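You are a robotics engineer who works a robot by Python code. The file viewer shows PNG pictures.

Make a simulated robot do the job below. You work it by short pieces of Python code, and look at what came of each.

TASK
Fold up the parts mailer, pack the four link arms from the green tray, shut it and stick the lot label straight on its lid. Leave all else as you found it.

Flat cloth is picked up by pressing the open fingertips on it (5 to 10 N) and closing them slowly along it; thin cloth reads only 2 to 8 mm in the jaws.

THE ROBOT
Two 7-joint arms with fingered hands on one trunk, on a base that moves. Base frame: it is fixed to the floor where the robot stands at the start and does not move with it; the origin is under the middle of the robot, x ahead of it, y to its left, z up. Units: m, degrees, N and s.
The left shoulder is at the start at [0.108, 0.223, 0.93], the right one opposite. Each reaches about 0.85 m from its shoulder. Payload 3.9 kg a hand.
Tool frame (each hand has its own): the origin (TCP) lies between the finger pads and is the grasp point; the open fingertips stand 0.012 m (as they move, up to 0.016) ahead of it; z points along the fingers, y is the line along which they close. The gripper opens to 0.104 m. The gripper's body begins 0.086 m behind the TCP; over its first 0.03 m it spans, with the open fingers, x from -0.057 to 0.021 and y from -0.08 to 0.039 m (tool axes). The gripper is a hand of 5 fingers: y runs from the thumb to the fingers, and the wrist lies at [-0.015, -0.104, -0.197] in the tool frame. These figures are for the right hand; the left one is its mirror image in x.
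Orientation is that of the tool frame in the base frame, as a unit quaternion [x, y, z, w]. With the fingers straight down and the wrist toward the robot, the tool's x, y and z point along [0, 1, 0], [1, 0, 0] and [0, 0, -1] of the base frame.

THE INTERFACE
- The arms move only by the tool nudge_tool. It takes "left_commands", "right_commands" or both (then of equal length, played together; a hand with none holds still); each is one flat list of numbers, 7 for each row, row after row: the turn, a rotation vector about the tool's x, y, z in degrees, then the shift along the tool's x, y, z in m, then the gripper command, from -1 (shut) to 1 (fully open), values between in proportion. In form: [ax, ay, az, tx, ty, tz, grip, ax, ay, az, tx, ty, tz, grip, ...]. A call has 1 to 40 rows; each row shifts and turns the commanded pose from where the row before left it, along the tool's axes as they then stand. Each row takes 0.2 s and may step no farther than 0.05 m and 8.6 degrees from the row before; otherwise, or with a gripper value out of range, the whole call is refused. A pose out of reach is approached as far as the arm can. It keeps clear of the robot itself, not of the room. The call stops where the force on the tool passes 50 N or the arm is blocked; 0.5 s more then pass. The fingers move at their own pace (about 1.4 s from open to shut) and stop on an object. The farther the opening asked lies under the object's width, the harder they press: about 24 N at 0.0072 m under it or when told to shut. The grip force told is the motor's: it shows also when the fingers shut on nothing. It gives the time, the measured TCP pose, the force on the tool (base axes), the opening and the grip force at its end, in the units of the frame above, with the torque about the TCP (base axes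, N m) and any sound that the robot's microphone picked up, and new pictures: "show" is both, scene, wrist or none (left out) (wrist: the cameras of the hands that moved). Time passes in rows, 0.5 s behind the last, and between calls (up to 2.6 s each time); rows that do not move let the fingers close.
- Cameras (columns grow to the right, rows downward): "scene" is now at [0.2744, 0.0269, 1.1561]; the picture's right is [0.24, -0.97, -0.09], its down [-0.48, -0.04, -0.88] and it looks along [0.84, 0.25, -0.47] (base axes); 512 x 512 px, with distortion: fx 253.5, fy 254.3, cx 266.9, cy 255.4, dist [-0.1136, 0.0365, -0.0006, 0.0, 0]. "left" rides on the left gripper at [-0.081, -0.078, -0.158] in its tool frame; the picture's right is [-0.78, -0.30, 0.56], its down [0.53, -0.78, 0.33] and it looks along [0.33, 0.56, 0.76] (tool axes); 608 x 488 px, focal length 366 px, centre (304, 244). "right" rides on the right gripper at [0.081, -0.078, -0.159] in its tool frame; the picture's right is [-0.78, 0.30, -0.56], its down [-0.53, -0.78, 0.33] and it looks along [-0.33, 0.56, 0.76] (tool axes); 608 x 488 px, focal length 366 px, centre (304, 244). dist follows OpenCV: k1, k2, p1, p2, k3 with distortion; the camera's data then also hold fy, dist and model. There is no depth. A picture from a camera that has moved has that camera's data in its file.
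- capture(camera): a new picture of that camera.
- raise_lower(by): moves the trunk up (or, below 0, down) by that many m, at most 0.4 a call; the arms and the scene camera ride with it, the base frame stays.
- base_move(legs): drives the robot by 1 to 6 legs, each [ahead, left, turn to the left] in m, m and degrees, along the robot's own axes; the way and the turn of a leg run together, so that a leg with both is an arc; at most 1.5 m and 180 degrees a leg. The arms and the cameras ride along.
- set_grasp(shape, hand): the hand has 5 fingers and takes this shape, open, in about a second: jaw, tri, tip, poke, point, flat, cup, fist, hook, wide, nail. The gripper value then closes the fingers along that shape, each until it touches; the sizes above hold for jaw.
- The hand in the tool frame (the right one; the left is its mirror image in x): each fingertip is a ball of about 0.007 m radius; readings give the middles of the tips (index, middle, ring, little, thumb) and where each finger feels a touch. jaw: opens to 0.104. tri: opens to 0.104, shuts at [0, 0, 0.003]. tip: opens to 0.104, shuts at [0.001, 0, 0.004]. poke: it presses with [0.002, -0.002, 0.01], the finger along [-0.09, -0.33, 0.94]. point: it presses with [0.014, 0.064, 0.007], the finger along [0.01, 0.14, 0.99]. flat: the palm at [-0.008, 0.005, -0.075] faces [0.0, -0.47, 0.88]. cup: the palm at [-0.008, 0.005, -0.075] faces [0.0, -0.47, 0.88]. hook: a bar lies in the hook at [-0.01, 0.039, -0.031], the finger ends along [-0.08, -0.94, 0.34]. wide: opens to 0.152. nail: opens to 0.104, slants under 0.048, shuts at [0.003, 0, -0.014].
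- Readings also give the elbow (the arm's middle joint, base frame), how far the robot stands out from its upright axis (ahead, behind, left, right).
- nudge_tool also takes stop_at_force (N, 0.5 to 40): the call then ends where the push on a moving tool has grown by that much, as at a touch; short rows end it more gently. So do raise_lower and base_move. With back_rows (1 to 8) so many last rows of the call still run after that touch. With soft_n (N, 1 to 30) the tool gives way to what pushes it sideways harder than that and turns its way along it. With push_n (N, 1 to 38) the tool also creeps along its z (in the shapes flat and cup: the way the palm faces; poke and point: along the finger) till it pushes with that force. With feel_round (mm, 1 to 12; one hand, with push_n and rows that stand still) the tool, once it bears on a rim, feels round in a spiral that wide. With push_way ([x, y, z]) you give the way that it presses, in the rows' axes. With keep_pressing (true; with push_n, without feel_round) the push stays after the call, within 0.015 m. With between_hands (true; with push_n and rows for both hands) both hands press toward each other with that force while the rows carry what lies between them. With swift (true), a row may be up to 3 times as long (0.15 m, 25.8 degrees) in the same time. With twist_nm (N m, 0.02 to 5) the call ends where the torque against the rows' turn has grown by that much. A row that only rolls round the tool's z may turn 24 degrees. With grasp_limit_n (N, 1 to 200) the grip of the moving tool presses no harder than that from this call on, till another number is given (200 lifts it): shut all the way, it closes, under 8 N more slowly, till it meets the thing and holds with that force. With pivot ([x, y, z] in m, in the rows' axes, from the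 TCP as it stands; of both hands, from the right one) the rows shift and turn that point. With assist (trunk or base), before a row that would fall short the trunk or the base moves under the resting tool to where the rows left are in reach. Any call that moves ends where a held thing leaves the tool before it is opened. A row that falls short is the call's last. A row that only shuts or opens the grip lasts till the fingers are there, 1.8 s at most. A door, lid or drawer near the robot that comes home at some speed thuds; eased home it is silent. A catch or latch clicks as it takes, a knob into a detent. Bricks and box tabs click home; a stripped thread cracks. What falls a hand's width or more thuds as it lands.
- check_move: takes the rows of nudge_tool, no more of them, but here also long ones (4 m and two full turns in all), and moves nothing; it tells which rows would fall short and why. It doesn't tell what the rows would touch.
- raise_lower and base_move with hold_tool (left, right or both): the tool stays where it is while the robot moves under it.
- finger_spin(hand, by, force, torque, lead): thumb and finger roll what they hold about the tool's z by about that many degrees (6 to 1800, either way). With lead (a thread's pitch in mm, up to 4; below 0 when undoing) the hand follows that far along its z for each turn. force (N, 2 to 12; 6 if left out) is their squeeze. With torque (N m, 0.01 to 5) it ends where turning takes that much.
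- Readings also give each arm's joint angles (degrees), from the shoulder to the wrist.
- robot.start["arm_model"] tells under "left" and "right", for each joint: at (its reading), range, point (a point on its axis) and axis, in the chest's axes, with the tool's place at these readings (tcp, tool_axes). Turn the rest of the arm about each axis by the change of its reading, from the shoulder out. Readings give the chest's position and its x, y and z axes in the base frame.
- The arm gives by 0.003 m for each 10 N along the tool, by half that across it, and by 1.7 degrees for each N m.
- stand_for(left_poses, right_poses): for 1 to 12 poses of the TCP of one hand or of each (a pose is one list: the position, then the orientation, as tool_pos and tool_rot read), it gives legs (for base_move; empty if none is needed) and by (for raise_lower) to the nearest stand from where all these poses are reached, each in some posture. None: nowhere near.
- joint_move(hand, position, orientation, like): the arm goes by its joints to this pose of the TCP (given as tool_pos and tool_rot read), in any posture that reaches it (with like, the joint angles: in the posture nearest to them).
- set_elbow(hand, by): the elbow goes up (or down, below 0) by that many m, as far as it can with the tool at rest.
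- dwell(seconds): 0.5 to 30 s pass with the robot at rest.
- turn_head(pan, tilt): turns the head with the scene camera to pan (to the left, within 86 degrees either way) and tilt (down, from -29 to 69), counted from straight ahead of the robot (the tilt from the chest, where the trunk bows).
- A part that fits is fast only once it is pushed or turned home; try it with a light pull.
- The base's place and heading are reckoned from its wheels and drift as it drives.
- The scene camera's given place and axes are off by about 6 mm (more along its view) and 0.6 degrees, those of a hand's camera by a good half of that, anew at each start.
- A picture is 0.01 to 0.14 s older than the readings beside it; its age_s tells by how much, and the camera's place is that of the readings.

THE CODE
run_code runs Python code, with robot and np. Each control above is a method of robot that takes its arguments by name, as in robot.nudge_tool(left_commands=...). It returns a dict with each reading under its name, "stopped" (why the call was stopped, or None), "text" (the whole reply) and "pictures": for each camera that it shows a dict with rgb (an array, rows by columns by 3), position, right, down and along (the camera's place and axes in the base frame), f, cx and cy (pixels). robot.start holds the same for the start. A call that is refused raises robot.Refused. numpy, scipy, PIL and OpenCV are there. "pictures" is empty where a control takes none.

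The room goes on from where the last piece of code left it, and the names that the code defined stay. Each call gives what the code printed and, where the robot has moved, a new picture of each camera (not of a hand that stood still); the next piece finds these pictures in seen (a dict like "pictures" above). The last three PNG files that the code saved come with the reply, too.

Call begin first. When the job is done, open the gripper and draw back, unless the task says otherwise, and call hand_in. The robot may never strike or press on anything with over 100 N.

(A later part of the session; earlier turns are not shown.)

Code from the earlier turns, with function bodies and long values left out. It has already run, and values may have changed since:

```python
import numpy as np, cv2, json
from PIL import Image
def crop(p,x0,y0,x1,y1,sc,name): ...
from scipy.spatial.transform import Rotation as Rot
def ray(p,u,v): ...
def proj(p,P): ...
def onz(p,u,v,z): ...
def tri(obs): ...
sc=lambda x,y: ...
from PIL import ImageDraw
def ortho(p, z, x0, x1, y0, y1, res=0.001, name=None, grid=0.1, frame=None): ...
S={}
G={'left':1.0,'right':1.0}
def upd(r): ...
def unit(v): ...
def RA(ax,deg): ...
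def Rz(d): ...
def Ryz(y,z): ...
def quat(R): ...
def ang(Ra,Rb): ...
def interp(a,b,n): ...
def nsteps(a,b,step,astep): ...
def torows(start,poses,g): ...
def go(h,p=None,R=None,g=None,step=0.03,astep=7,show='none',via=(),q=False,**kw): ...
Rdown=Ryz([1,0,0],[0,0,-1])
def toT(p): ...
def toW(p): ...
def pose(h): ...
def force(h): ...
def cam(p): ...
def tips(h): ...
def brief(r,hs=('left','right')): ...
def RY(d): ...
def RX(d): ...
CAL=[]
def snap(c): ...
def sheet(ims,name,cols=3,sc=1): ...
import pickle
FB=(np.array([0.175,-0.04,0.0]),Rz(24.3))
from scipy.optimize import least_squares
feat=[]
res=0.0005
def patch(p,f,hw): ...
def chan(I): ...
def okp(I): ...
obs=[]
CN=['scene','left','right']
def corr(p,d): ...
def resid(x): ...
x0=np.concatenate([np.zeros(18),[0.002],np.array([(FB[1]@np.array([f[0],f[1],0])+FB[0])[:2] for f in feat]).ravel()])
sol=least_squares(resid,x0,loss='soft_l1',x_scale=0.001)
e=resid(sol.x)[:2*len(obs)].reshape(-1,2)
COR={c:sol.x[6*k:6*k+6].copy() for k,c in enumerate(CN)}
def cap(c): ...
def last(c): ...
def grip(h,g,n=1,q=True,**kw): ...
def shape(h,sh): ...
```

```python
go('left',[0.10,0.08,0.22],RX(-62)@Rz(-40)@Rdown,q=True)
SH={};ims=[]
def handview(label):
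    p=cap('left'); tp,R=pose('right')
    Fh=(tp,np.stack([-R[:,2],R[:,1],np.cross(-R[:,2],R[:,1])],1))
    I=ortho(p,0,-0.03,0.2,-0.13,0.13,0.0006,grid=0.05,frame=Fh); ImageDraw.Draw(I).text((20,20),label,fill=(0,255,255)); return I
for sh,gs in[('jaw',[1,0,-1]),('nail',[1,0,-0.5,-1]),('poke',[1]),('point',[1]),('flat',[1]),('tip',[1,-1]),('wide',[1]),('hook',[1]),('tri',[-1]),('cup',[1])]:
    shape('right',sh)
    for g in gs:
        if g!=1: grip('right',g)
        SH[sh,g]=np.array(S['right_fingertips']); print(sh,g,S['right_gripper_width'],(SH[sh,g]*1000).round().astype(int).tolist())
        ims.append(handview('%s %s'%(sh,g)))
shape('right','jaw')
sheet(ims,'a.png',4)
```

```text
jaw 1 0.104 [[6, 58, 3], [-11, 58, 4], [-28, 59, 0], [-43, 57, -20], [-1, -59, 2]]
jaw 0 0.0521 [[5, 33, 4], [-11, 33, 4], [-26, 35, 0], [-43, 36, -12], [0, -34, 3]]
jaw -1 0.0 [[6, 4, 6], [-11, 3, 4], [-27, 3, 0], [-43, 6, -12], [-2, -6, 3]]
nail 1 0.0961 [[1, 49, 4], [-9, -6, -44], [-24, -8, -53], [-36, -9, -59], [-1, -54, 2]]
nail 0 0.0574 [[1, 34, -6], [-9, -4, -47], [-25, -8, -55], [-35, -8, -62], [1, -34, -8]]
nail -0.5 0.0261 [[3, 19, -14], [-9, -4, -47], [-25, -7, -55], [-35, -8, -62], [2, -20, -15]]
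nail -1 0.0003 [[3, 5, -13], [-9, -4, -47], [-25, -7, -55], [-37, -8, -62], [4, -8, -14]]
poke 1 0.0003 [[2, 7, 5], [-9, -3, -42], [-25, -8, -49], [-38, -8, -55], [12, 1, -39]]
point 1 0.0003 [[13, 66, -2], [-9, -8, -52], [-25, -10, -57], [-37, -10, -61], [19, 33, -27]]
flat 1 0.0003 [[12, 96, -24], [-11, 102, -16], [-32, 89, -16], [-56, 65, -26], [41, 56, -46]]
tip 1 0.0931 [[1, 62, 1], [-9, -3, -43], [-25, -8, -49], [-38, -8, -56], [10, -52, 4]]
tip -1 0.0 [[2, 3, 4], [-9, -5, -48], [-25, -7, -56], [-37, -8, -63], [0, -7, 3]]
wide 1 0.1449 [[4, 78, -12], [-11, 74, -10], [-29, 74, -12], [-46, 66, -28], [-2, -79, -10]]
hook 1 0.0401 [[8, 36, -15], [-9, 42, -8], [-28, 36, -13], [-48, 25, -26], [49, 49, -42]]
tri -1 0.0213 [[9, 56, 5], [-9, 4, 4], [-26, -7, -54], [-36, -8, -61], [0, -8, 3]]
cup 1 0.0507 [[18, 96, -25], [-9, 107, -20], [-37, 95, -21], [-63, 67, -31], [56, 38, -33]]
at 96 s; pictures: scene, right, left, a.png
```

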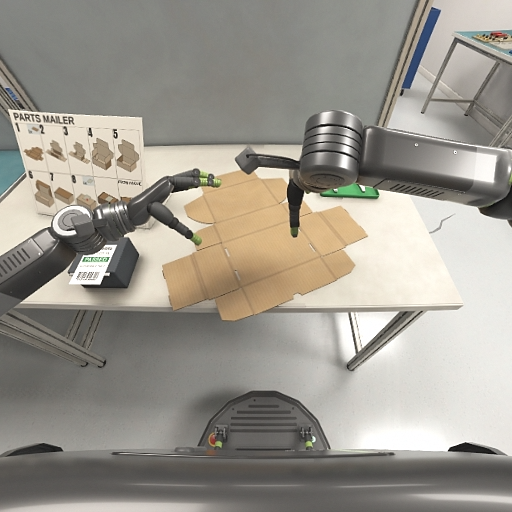

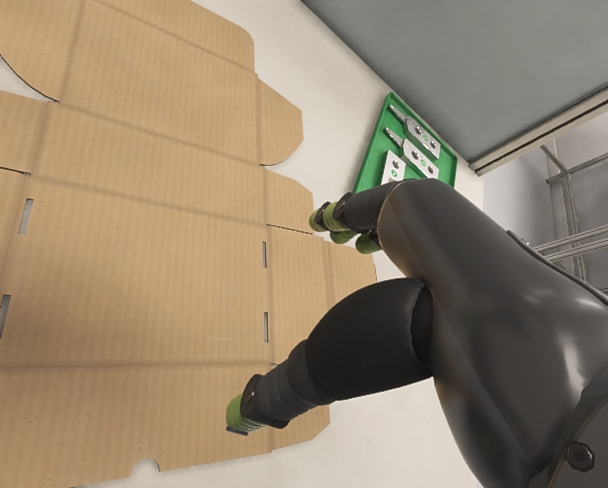

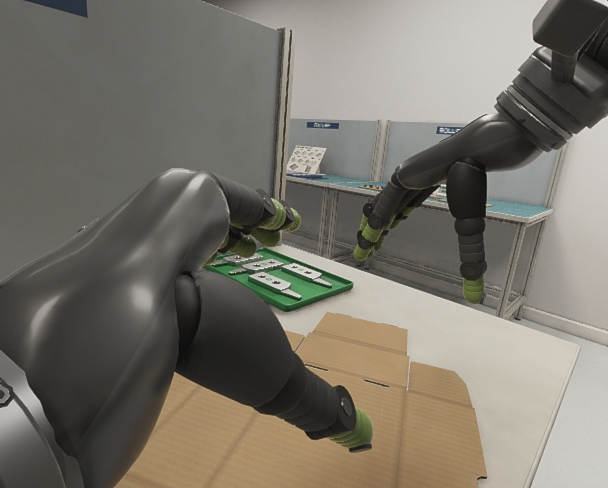

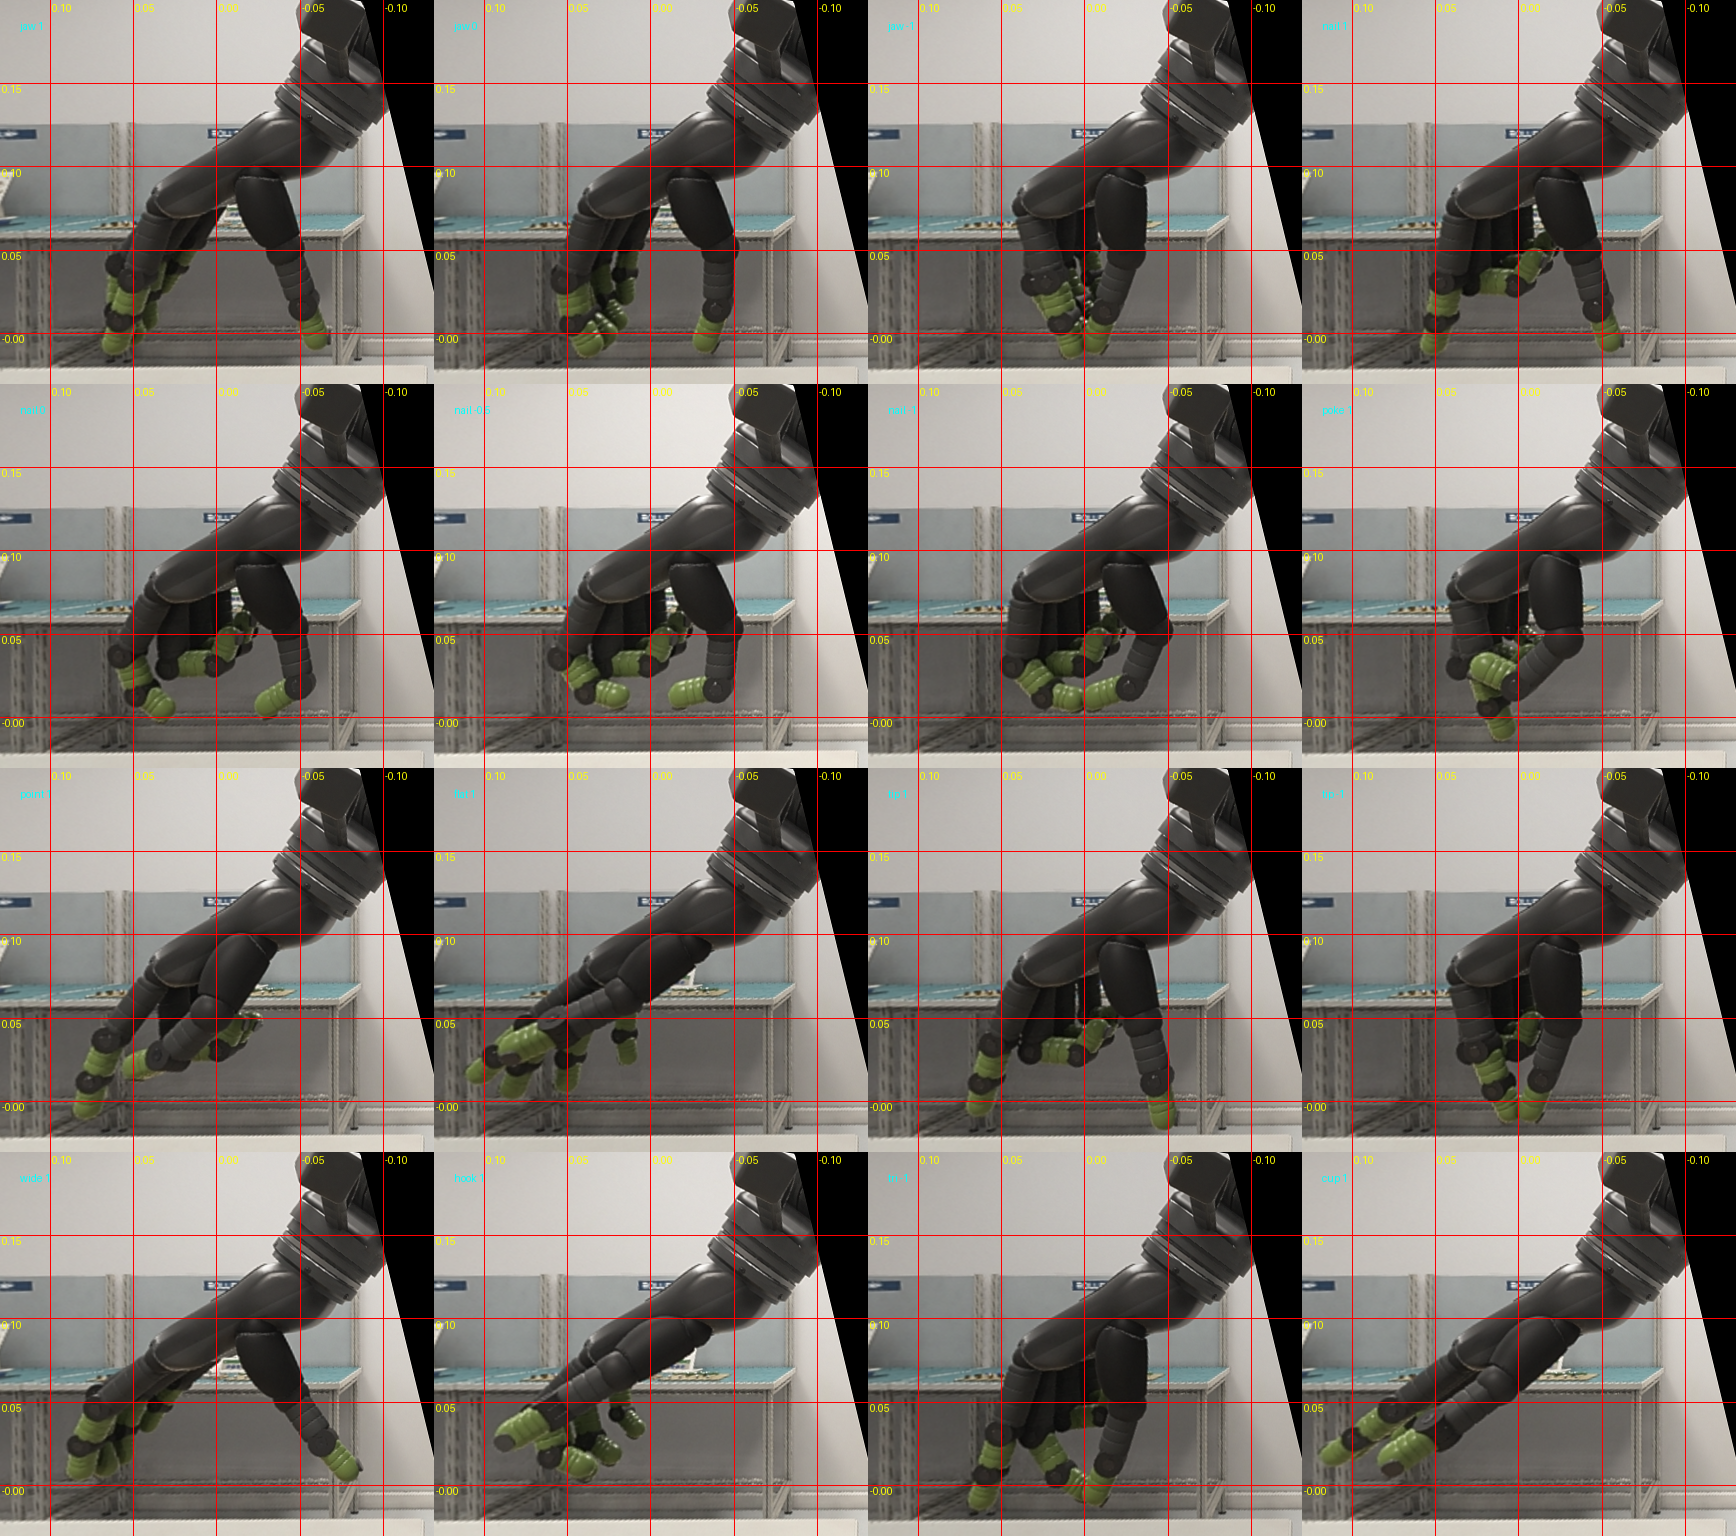

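```python
go('right',[0.05,-0.38,0.25],Rz(20)@Rdown,q=True)
Rh=Rz(-60)@Rdown
go('left',[0.175,-0.045,0.05],Rh,via=[([0.15,0.0,0.18],Rh)])
print(tips('left'))
r=go('left',[0.175,-0.045,0.005],Rh,step=0.002,stop_at_force=2.0)
print(tips('left')); print(r['text'])
```

```text
t=103 stop=None
  l p=[ 0.1765 -0.0411  0.0477] F=[ 0.4 -1.   0. ] w=0.1038 ff=0.1 q=[80, 24, -94, 83, 81, -44, 0]
   err mm [ 1.5006  3.9413 -2.3   ] deg 0.3
[[ 0.2    -0.095   0.0452]
 [ 0.2158 -0.0868  0.0441]
 [ 0.2308 -0.0797  0.0473]
 [ 0.2428 -0.0701  0.0657]
 [ 0.147   0.0101  0.0452]]
t=106 stop=stopped in row 15 (left hand): the force on the tool changed by as much as was asked; the commanded pose now lies on the row's line, as far along as the tool got
  l p=[ 0.1766 -0.0438  0.0248] F=[-0.2  0.1  1.3] w=0.1037 ff=0.0 q=[77, 23, -94, 81, 79, -42, -1]
  | left_touch: [-, [0.0087, 0.0615, 0.0116], -, -, -]
  | stopped in row 15 (left hand): the force on the tool changed by as much as was asked; the commanded pose now lies on the row's line, as far along as the tool got
   err mm [ 1.6045  1.1539 19.8   ] deg 0.2
[[ 0.2002 -0.0977  0.0224]
 [ 0.216  -0.0895  0.0214]
 [ 0.231  -0.0824  0.0246]
 [ 0.2429 -0.0727  0.043 ]
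 [ 0.147   0.0072  0.0221]]
clock: 106.3
left_tool_pos: [0.7635, -0.0049, 0.8748]
left_tool_rot: [0.933, 0.36, 0.0, 0.0]
left_contact_force: [-0.2, 0.1, 1.3]
left_torque: [-0.06, -0.05, 0.0]
left_gripper_width: 0.1037
left_finger_force: 0.0
left_shape: jaw
left_fingertips: [[-0.0063, 0.0585, 0.0024], [0.0115, 0.0592, 0.0034], [0.028, 0.0605, 0.0002], [0.0432, 0.058, -0.0182], [-0.0003, -0.059, 0.0027]]
left_touch: [-, [0.0087, 0.0615, 0.0116], -, -, -]
left_joint angles: [77.1, 22.7, -93.9, 81.1, 79.2, -41.9, -0.9]
left_elbow: [0.4847, 0.2875, 1.136]
right_tool_pos: [0.7122, -0.3621, 1.098]
right_tool_rot: [0.479, 0.878, 0.004, -0.001]
right_contact_force: [0.4, -0.2, -0.4]
right_torque: [-0.01, 0.01, 0.01]
right_gripper_width: 0.0955
right_finger_force: 0.1
right_shape: jaw
right_fingertips: [[0.006, 0.058, 0.003], [-0.0111, 0.0589, 0.004], [-0.0277, 0.0609, -0.001], [-0.0431, 0.0568, -0.0188], [-0.0003, -0.0602, 0.0008]]
right_joint angles: [96.2, 88.2, -77.8, 121.5, 90.1, -68.4, 15.3]
right_elbow: [0.4183, -0.6307, 1.2183]
left joints allow a turn about the tool's z of: [70.0, -160.0]
trunk travel left (down, up): [-0.324, 0.067]
robot x, y, heading: [0.2537, -0.1057, 12.8]
stands out: [0.596, 0.352, 0.398, 0.618]
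chest position: [0.23, -0.1122, 1.2102]
chest axes: [[0.9749, 0.2219, -0.0186], [-0.2219, 0.9751, 0.0016], [0.0184, 0.0026, 0.9998]]
head pan, tilt: [0.0, 52.1]
stopped in row 15 (left hand): the force on the tool changed by as much as was asked; the commanded pose now lies on the row's line, as far along as the tool got
at 106 s; pictures: scene, right, left
```

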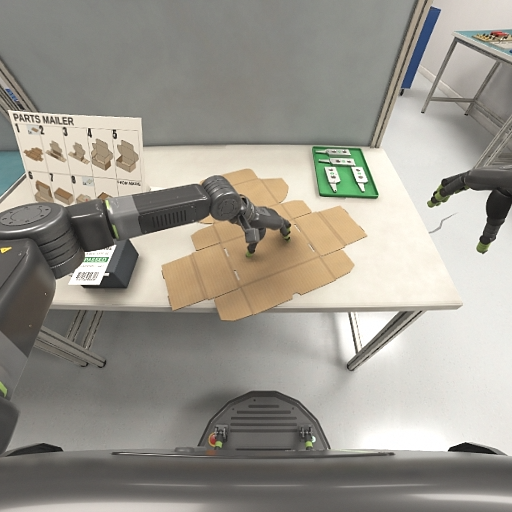

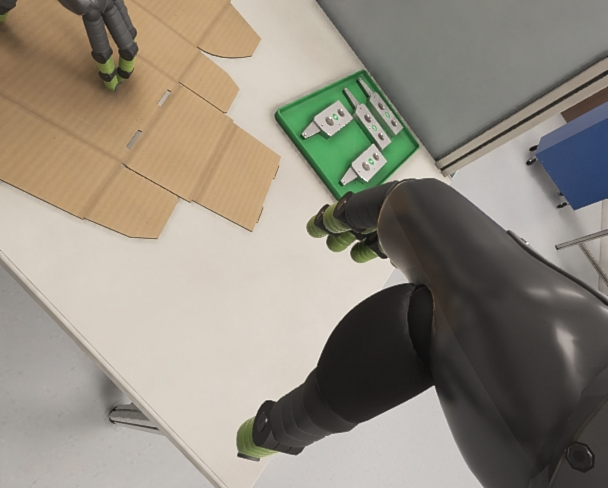

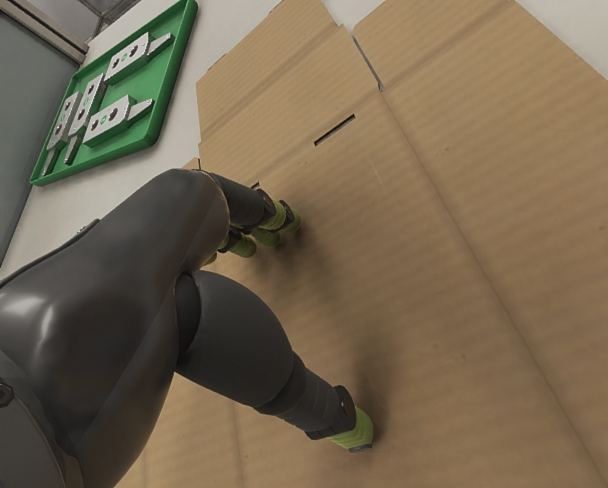

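```python
def resid2(x): return np.concatenate([resid(x),[(x[18]-0.013)/0.0002]])
sol=least_squares(resid2,sol.x,loss='soft_l1',x_scale=0.001)
e=resid(sol.x)[:2*len(obs)].reshape(-1,2)
print(np.median(np.linalg.norm(e,axis=1)),sol.x[18])
for k in range(3): print(CN[k],sol.x[6*k:6*k+3]*1000,np.degrees(sol.x[6*k+3:6*k+6]))
COR={c:sol.x[6*k:6*k+6].copy() for k,c in enumerate(CN)}
CALc=[corr(p,COR[p['cam']]) for p in CAL]
for p in CALc: p['position']=p['position']-[0,0,0.01]
To=np.array([0.5816,0.0,0.86])
ims=[np.array(ortho(p,0.003,-0.19,0.41,-0.31,0.31,0.0005,grid=0,frame=FB)).astype('f4') for p in CALc if p['cam']!='scene']
st=np.stack(ims); bad=(st.mean(3)<75)|(st[...,1]>st[...,0]+3); st[bad]=np.nan
M=np.nan_to_num(np.nanmedian(st,0)).astype('u1')
I=Image.fromarray(M);d=ImageDraw.Draw(I)
for x in np.arange(-0.15,0.41,0.05): d.line([0,(0.41-x)/0.0005,1240,(0.41-x)/0.0005],fill=(255,0,0)); d.text((2,(0.41-x)/0.0005),'%.2f'%x,fill=(0,0,255))
for y in np.arange(-0.3,0.31,0.05): d.line([(0.31-y)/0.0005,0,(0.31-y)/0.0005,1200],fill=(255,0,0)); d.text(((0.31-y)/0.0005,2),'%.2f'%y,fill=(0,0,255))
I.save('a.png')
pl=last('left'); print(proj(pl,tips('left')))
```

```text
0.4820664328205262 0.012844087466088675
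scene [ 5.6731 -4.177   4.6513] [ 0.2614  0.4087 -0.0624]
left [-1.6732  1.0845  1.3946] [0.0782 0.2769 0.7521]
right [ 4.0866 -4.1475 -2.4071] [-0.4492 -0.0665 -0.0855]
code18:13: RuntimeWarning: All-NaN slice encountered
  M=np.nan_to_num(np.nanmedian(st,0)).astype('u1')
[[291.3237 222.4191]
 [270.3338 238.2047]
 [247.4403 249.1759]
 [209.8767 256.2852]
 [358.8104 430.6243]]
at 106 s; pictures: a.png
```

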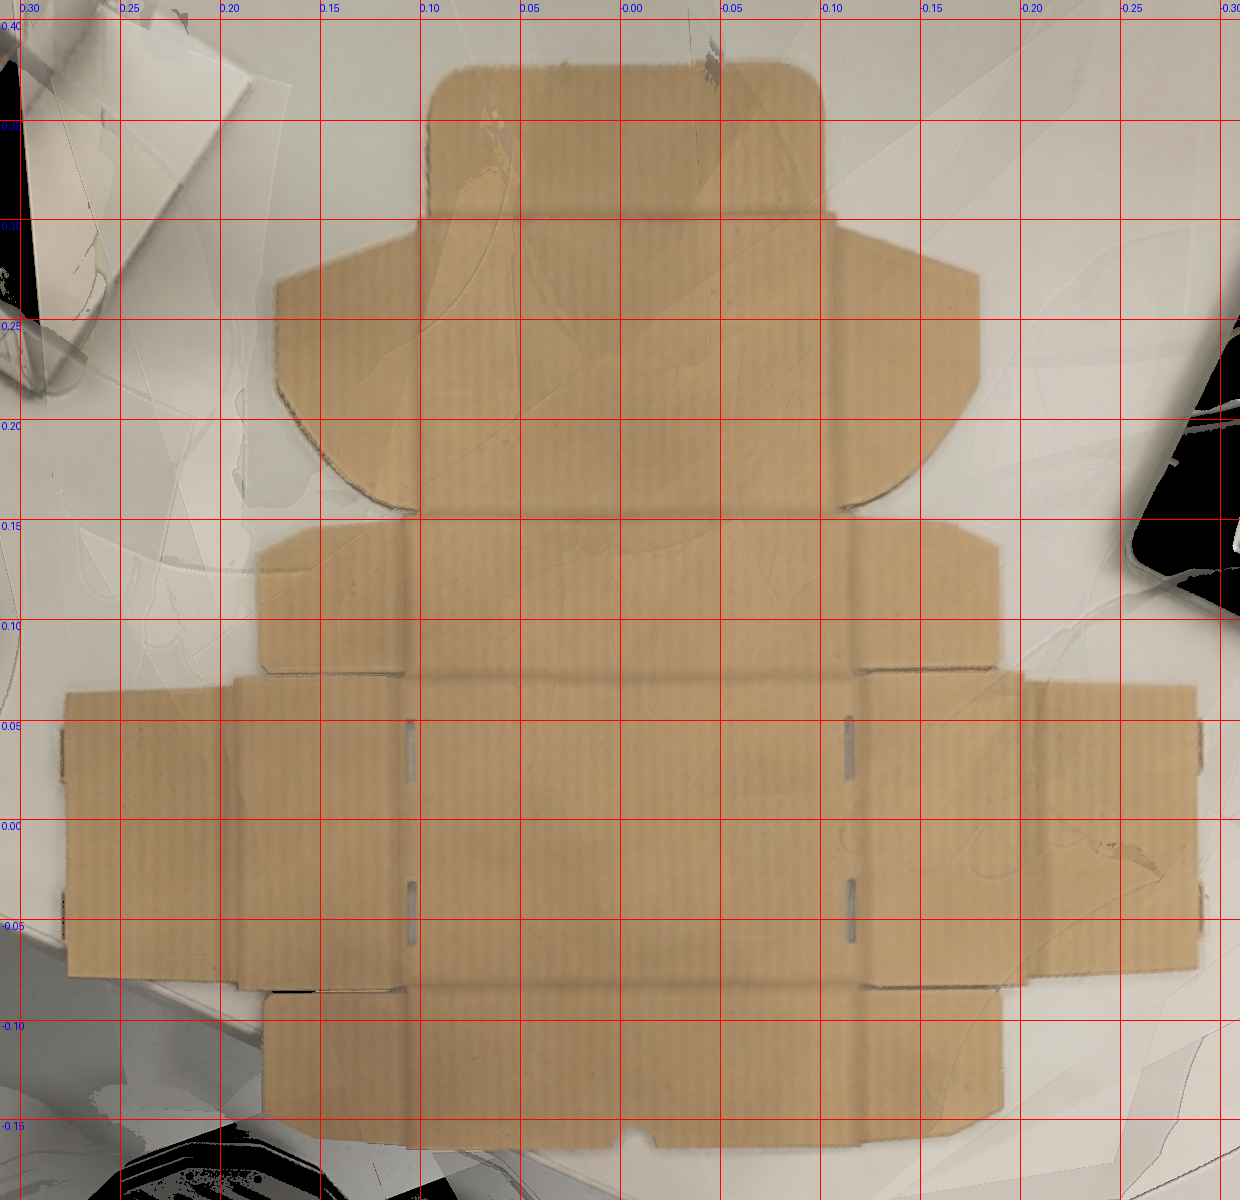

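```python
# blank model
def Tm(R=np.eye(3),t=(0,0,0)):
    M=np.eye(4);M[:3,:3]=R;M[:3,3]=t;return M
def hinge(pt,ax,a):
    R=RA(ax,a);pt=np.array(pt,float);return Tm(R,pt-R@pt)
PAN={'base':(None,None,None,[(-.077,-.116),(.077,-.116),(.077,.116),(-.077,.116)]),
 'F':('base',(-.077,0,0),(0,1,0),[(-.077,-.1135),(-.158,-.1135),(-.158,-.01),(-.149,0),(-.158,.01),(-.158,.1135),(-.077,.1135)]),
 'B':('base',(.077,0,0),(0,-1,0),[(.077,-.1135),(.157,-.1135),(.157,.1135),(.077,.1135)]),
 'lid':('B',(.157,0,0),(0,-1,0),[(.157,-.105),(.308,-.105),(.308,.105),(.157,.105)]),
 'tuck':('lid',(.308,0,0),(0,-1,0),[(.308,-.099),(.366,-.099),(.378,-.094),(.383,-.081),(.383,.081),(.378,.094),(.366,.099),(.308,.099)])}
for n,s_ in(('L',1),('R',-1)):
    PAN['eF'+n]=('F',(0,s_*.1135,0),(s_,0,0),[(-.080,s_*.1135),(-.080,s_*.185),(-.141,s_*.185),(-.153,s_*.16),(-.156,s_*.1135)])
    PAN['eB'+n]=('B',(0,s_*.1135,0),(s_,0,0),[(.080,s_*.1135),(.080,s_*.185),(.141,s_*.185),(.153,s_*.16),(.156,s_*.1135)])
    PAN['d'+n]=('lid',(0,s_*.105,0),(s_,0,0),[(.159,s_*.105),(.165,s_*.125),(.187,s_*.153),(.222,s_*.176),(.276,s_*.176),(.301,s_*.105)])
    PAN['o'+n]=('base',(0,s_*.116,0),(s_,0,0),[(-.078,s_*.116),(-.078,s_*.197),(.078,s_*.197),(.078,s_*.116)])
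    PAN['s'+n]=('o'+n,(0,s_*.197,0),(s_,0,0),[(-.074,s_*.197),(-.074,s_*.206),(.074,s_*.206),(.074,s_*.197)])
    PAN['i'+n]=('s'+n,(0,s_*.206,0),(s_,0,0),[(-.074,s_*.206),(-.071,s_*.283),(.071,s_*.283),(.074,s_*.206)])
AN={k:0.0 for k in PAN if k!='base'}
BP=dict(x=0.1722,y=-0.0471,yaw=24.7)
def Tbase(bp=None):
    bp=bp or BP; return Tm(Rz(bp['yaw'])@RY(bp.get('pitch',0))@RX(bp.get('roll',0)),(bp['x'],bp['y'],0.003+bp.get('z',0)))
def Tpan(k,an=None,bp=None):
    an=an or AN
    if k=='base': return Tbase(bp)
    par,pt,ax,_=PAN[k]; return Tpan(par,an,bp)@hinge(pt,ax,an[k])
def ppt(k,x,y,z=0,an=None,bp=None): return (Tpan(k,an,bp)@np.array([x,y,z,1.0]))[:3]
def B(x,y,z=0): return ppt('base',x,y,z)
def overlay(p,name=None,sc=2,an=None,bp=None,box=None,pts=(),only=None):
    I=Image.fromarray(p['rgb']); box=box or (0,0,I.width,I.height); I=I.crop(box); I=I.resize((int(I.width*sc),int(I.height*sc)),Image.LANCZOS); d=ImageDraw.Draw(I)
    def poly(P,col):
        Q=np.concatenate([np.linspace(P[i],P[(i+1)%len(P)],6) for i in range(len(P))])
        if (((Q-p['position'])@p['along'])<0.02).any(): return
        uv=(proj(p,Q)+0.5-box[:2])*sc; d.line([tuple(x) for x in uv],fill=col,width=1)
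    for k in PAN:
        if only and k not in only: continue
        poly([ppt(k,x,y,0,an,bp) for x,y in PAN[k][3]],(0,0,255))
    for sx in(1,-1):
        for sy in(1,-1): poly([ppt('base',sx*x,sy*y,0,an,bp) for x,y in[(.025,.1075),(.057,.1075),(.057,.1125),(.025,.1125)]],(255,0,0))
    for P in pts:
        u,v=(proj(p,P)[0]+0.5-box[:2])*sc; d.ellipse([u-3,v-3,u+3,v+3],outline=(255,0,255))
    if name: I.save(name)
    return I
r=grip('left',1,3,q=False,push_n=8)
p,R=pose('left'); c=np.array([BP['x'],BP['y'],p[2]]); c2=np.array([0.072,-0.05,p[2]])
r=go('left',c2+Rz(-24.7)@(p-c),Rz(-24.7)@R,step=0.006,astep=1.5,push_n=8)
print(tips('left'))
BP.update(x=0.072,y=-0.05,yaw=0)
overlay(cap('scene'),'a.png',3,box=(130,130,430,380))
```

```text
t=109 stop=None
  l p=[ 0.1761 -0.044   0.0143] F=[-1.1  1.8  7.1] w=0.1034 ff=0.1 q=[77, 23, -94, 81, 79, -41, -1]
  | left_mean force: [0.08, 0.9, 4.06]
  | left_touch: [-, [0.0092, 0.063, 0.0112], -, -, -]
  | right_mean force: [0.29, 0.11, 0.17]
t=113 stop=None
  l p=[ 0.0788 -0.0501  0.0133] F=[ 2.8 -0.5  6.2] w=0.0965 ff=0.0 q=[74, 28, -92, 95, 88, -45, -23]
  | left_touch: [-, [0.0089, 0.061, 0.0117], -, -, [0.0001, -0.0594, 0.0087]]
   err mm [ 2.0012 -1.2639 -1.    ] deg 0.8
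[[ 0.0784 -0.109   0.0121]
 [ 0.0957 -0.1074  0.0109]
 [ 0.1127 -0.1074  0.0144]
 [ 0.1276 -0.1031  0.0327]
 [ 0.0724  0.008   0.0115]]
at 114 s; pictures: scene, left, a.png
```

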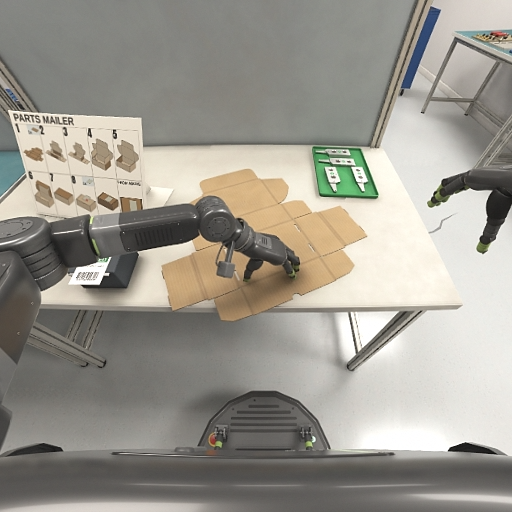

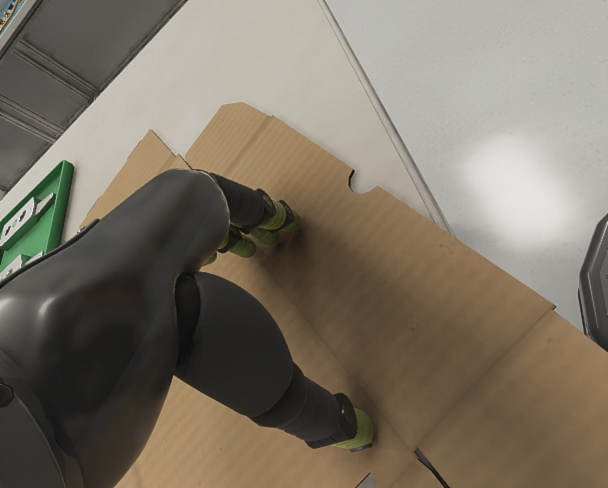

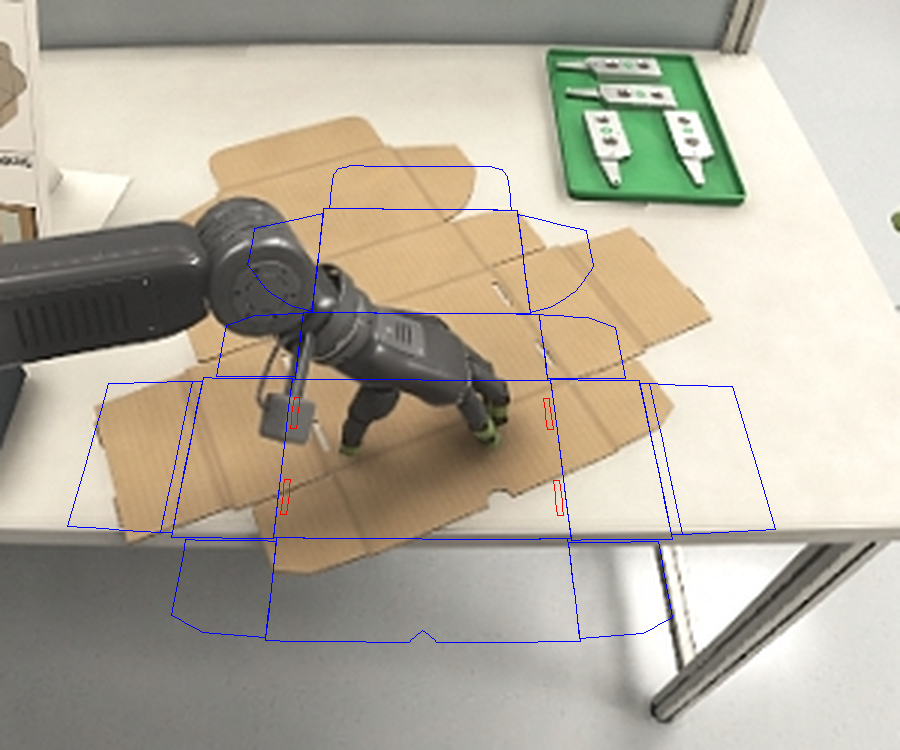

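```python
BP.update(x=0.1722,y=-0.0471,yaw=24.7)
p,R=pose('left')
go('left',p+[0,0,0.04],q=True)
shape('left','wide')
Rh=Rz(-65)@Rdown
go('left',[0.172,-0.047,0.03],Rh)
print(tips('left'))
r=go('left',[0.172,-0.047,-0.01],Rh,step=0.002,stop_at_force=2.0)
r=grip('left',1,5,q=False,push_n=8)
print(tips('left'))
p,R=pose('left')
r=go('left',p+[-0.025,0,0],R,step=0.004,push_n=8)
overlay(cap('scene'),'a.png',3,box=(130,130,430,380))
```

```text
t=119 stop=None
  l p=[ 0.1715 -0.0486  0.0311] F=[-0.7 -0.7 -0.7] w=0.1518 ff=0.0 q=[77, 23, -91, 82, 83, -45, -8]
   err mm [-0.5262 -1.5541  1.1   ] deg 0.2
[[ 0.2004 -0.125   0.046 ]
 [ 0.2168 -0.119   0.0447]
 [ 0.2319 -0.1114  0.0486]
 [ 0.2463 -0.0994  0.0689]
 [ 0.1351  0.0275  0.0458]]
t=124 stop=stopped in row 20 (left hand): the force on the tool changed by as much as was asked; the commanded pose now lies on the row's line, as far along as the tool got
  l p=[ 0.1719 -0.0465 -0.0036] F=[0.5 0.2 0.3] w=0.1520 ff=0.1 q=[74, 22, -92, 78, 82, -42, -11]
  | left_touch: [-, [0.0073, 0.088, -0.0058], -, -, -]
  | stopped in row 20 (left hand): the force on the tool changed by as much as was asked; the commanded pose now lies on the row's line, as far along as the tool got
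   err mm [-0.0753  0.4969  6.4   ] deg 0.3
t=125 stop=None
  l p=[ 0.1731 -0.0468 -0.0049] F=[-1.2  2.9  8.9] w=0.1521 ff=0.1 q=[73, 22, -92, 78, 82, -41, -11]
  | left_mean force: [-0.93, 1.37, 5.98]
  | left_touch: [-, [0.0096, 0.0864, -0.0069], -, -, [-0.0001, -0.0836, -0.0104]]
  | right_mean force: [0.01, 0.0, -0.15]
[[ 0.2021 -0.1229  0.0113]
 [ 0.2176 -0.1163  0.0107]
 [ 0.2335 -0.1092  0.0141]
 [ 0.2476 -0.0969  0.0344]
 [ 0.1372  0.0297  0.0098]]
t=127 stop=None
  l p=[ 0.1502 -0.0481 -0.0048] F=[ 3.6 -0.5  8.3] w=0.1521 ff=0.1 q=[73, 24, -93, 85, 77, -41, -4]
  | left_touch: [-, [0.0091, 0.0872, -0.0077], -, -, [0.0004, -0.0842, -0.009]]
   err mm [ 2.0842 -1.3097  0.1   ] deg 0.3
at 128 s; pictures: scene, left, a.png
```

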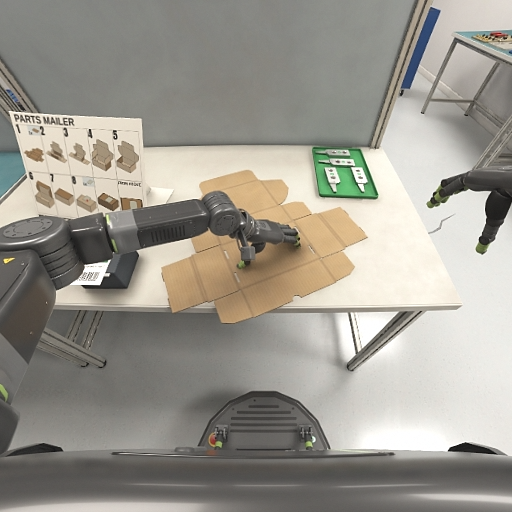

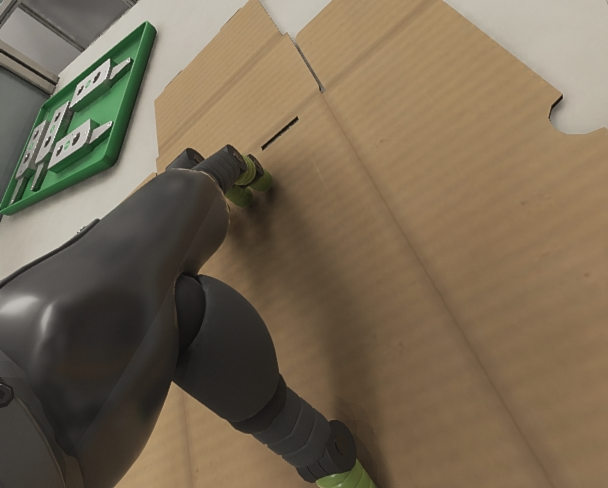

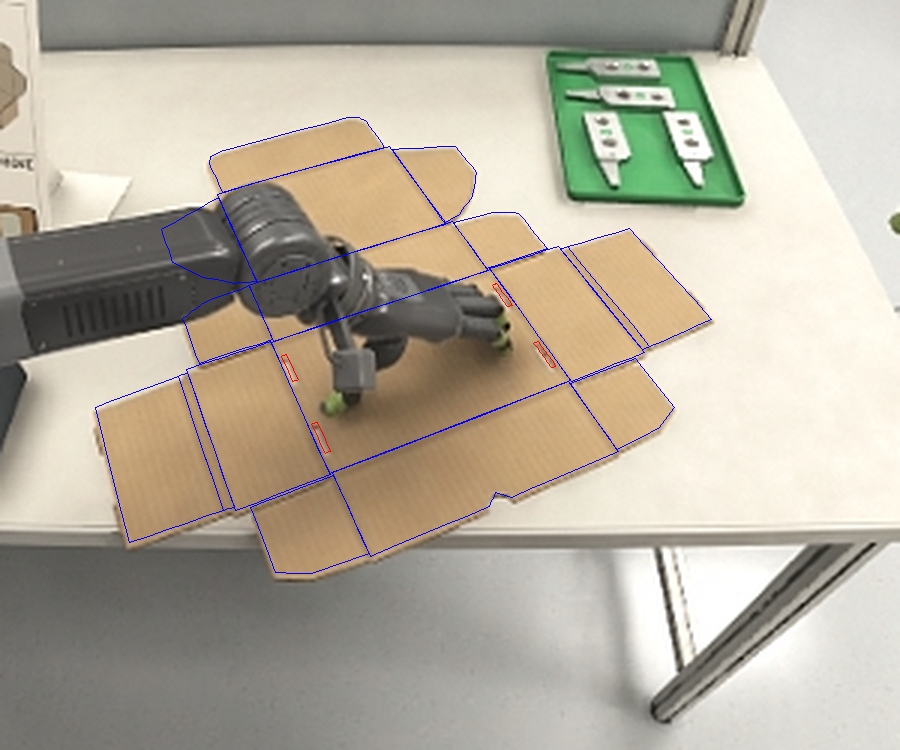

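```python
def Ralign(dtool,yaw):
    # tool vector dtool points straight down; tool y heads along yaw
    d=unit(dtool); y=np.array([0,1.,0]); y=unit(y-d*(y@d)); A=np.stack([np.cross(y,d),y,d],1)
    return Rz(yaw)@Rdown@A.T
def place(P,loc,R): return np.array(P,float)-R@np.array(loc,float)
BP.update(x=0.167,y=-0.0471,yaw=24.7)
p,R=pose('left')
go('left',p+[0,0,0.06],q=True)
shape('left','cup'); ft=np.array(S['left_fingertips']); print(ft)
n=unit(np.cross(ft[1]-ft[4],ft[2]-ft[4])); n*=np.sign(n[2]); print(n,ft@n)
Rh=Ralign(n,-65); loc=(ft[1]+ft[2]+ft[4])/3
go('left',place([0.19,-0.047,0.03],loc,Rh),Rh)
r=go('left',place([0.19,-0.047,0.0],loc,Rh),Rh,step=0.002,stop_at_force=2.0)
r=grip('left',1,5,q=False,push_n=6,push_way=list(n))
print(tips('left'))
p,R=pose('left')
r=go('left',p+[-0.025,0,0],R,step=0.004,push_n=6,push_way=list(n))
overlay(cap('scene'),'a.png',3,box=(130,130,430,380))
```

```text
[[-0.0187  0.0961 -0.0252]
 [ 0.01    0.1091 -0.0226]
 [ 0.0376  0.0998 -0.0274]
 [ 0.061   0.0761 -0.0376]
 [-0.0594  0.0326 -0.0314]]
[ 0.1008 -0.2035  0.9739] [-0.046  -0.0432 -0.0432 -0.046  -0.0432]
t=133 stop=None
  l p=[ 0.1589  0.0194 -0.0116] F=[ 0.2  1.2 -0.9] w=0.0589 ff=0.0 q=[63, 36, -82, 82, 100, -36, -35]
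   err mm [-1.1807 -0.4162  1.601 ] deg 0.2
t=137 stop=stopped in row 14 (left hand): the force on the tool changed by as much as was asked; the commanded pose now lies on the row's line, as far along as the tool got
  l p=[ 0.1607  0.019  -0.0345] F=[-0.1  0.1  0.9] w=0.0591 ff=0.2 q=[60, 34, -81, 79, 101, -36, -39]
  | left_touch: [-, -, [0.0397, 0.0984, -0.0221], -, -]
  | stopped in row 14 (left hand): the force on the tool changed by as much as was asked; the commanded pose now lies on the row's line, as far along as the tool got
   err mm [ 0.675  -0.8242  8.701 ] deg 0.5
t=138 stop=None
  l p=[ 0.1616  0.0179 -0.0375] F=[0.7 1.7 6.1] w=0.0596 ff=0.1 q=[60, 34, -80, 78, 102, -36, -41]
  | left_mean force: [-0.32, 0.56, 3.39]
  | left_touch: [-, [0.0099, 0.1093, -0.0188], [0.0387, 0.0999, -0.0241], -, [-0.059, 0.0426, -0.026]]
  | right_mean force: [-0.14, 0.23, -0.09]
[[ 0.1844 -0.0691  0.0108]
 [ 0.2156 -0.07    0.0092]
 [ 0.2387 -0.05    0.0084]
 [ 0.2514 -0.0141  0.0091]
 [ 0.1294 -0.0315  0.0122]]
t=140 stop=None
  l p=[ 0.1369  0.0202 -0.038 ] F=[2.4 1.1 5.7] w=0.0598 ff=0.1 q=[59, 37, -82, 85, 98, -33, -35]
  | left_touch: [-, [0.01, 0.1094, -0.0183], [0.0386, 0.1011, -0.024], -, [-0.0578, 0.0408, -0.0256]]
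   err mm [ 0.3082  2.2548 -0.5   ] deg 0.3
at 140 s; pictures: scene, left, a.png
```

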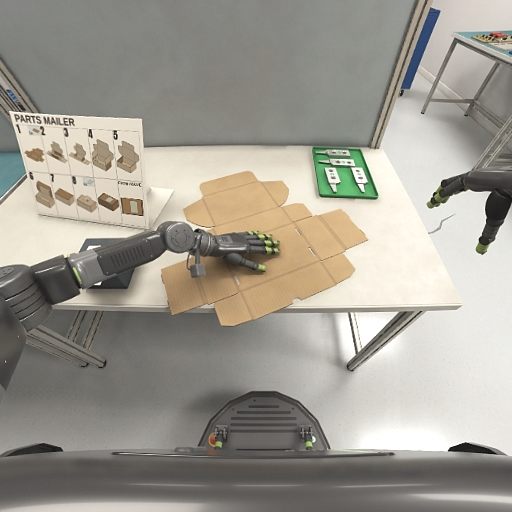

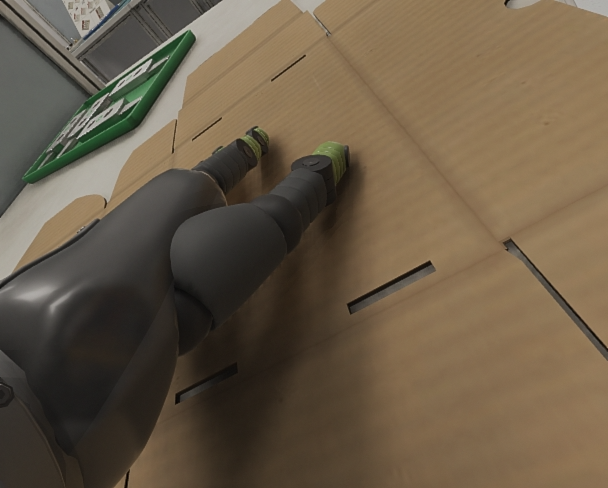

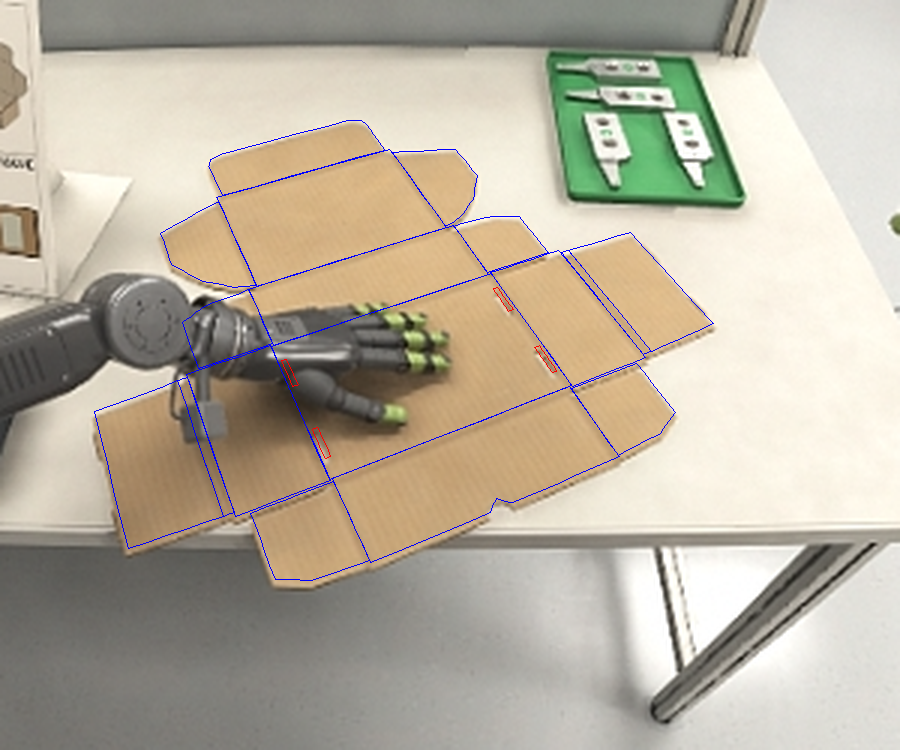

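```python
def edge_samples(an=None,bp=None,only=None,sp=0.012):
    out=[]
    return out
ps=cap('scene')
ortho(ps,0.003,-0.1,0.6,-0.4,0.3,0.0007,'b.png',grid=0.05)
BP.update(x=0.160,y=-0.0471,yaw=24.7)
shape('right','nail'); grip('right',0.0)
ft=np.array(S['right_fingertips']); print(ft)
Rr=Rz(24.7)@RY(-8)@Rdown
E=B(-0.072-0.02,-0.245); print(E)
go('right',place([E[0],E[1],0.04],ft[4],Rr),Rr,via=[([0.15,-0.36,0.15],Rr)])
print(tips('right'))
r=go('right',place([E[0],E[1],0.0],ft[4],Rr),Rr,step=0.002,stop_at_force=1.5)
print(tips('right'))
overlay(cap('right'),'a.png',2)
```

```text
[[-0.0005  0.0334 -0.0099]
 [-0.0097 -0.0037 -0.0477]
 [-0.0248 -0.0068 -0.054 ]
 [-0.0365 -0.0074 -0.0622]
 [ 0.0001 -0.0334 -0.0115]]
[ 0.1788 -0.3081  0.003 ]
t=151 stop=None
  r p=[ 0.2112 -0.2953  0.0359] F=[-0.4  0.6 -0.8] w=0.0530 ff=0.1 q=[74, 59, -91, 94, 63, -32, 23]
  | left_touch: [-, [0.0108, 0.1085, -0.0169], [0.0392, 0.0996, -0.0226], -, [-0.0589, 0.0397, -0.0253]]
   err mm [ 0.867  -1.6137  2.6397] deg 0.1
[[ 0.2402 -0.2825  0.0503]
 [ 0.2059 -0.3084  0.0826]
 [ 0.2087 -0.3238  0.0884]
 [ 0.2112 -0.3356  0.0969]
 [ 0.1797 -0.3098  0.0427]]
t=155 stop=stopped in row 19 (right hand): the force on the tool changed by as much as was asked; the commanded pose now lies on the row's line, as far along as the tool got
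  r p=[ 0.2108 -0.2927  0.0011] F=[0.2 0.1 0.9] w=0.0530 ff=0.0 q=[70, 57, -91, 92, 59, -29, 25]
  | left_touch: [-, -, -, -, [-0.0581, 0.0393, -0.0239]]
  | right_touch: [-, -, -, -, [-0.0031, -0.0289, -0.0036]]
  | stopped in row 19 (right hand): the force on the tool changed by as much as was asked; the commanded pose now lies on the row's line, as far along as the tool got
   err mm [0.4271 1.0427 7.8397] deg 0.2
[[ 0.2398 -0.2799  0.0154]
 [ 0.2056 -0.3058  0.0479]
 [ 0.2084 -0.3211  0.0537]
 [ 0.2109 -0.333   0.0621]
 [ 0.1793 -0.3071  0.008 ]]
at 155 s; pictures: scene, right, b.png, a.png
```

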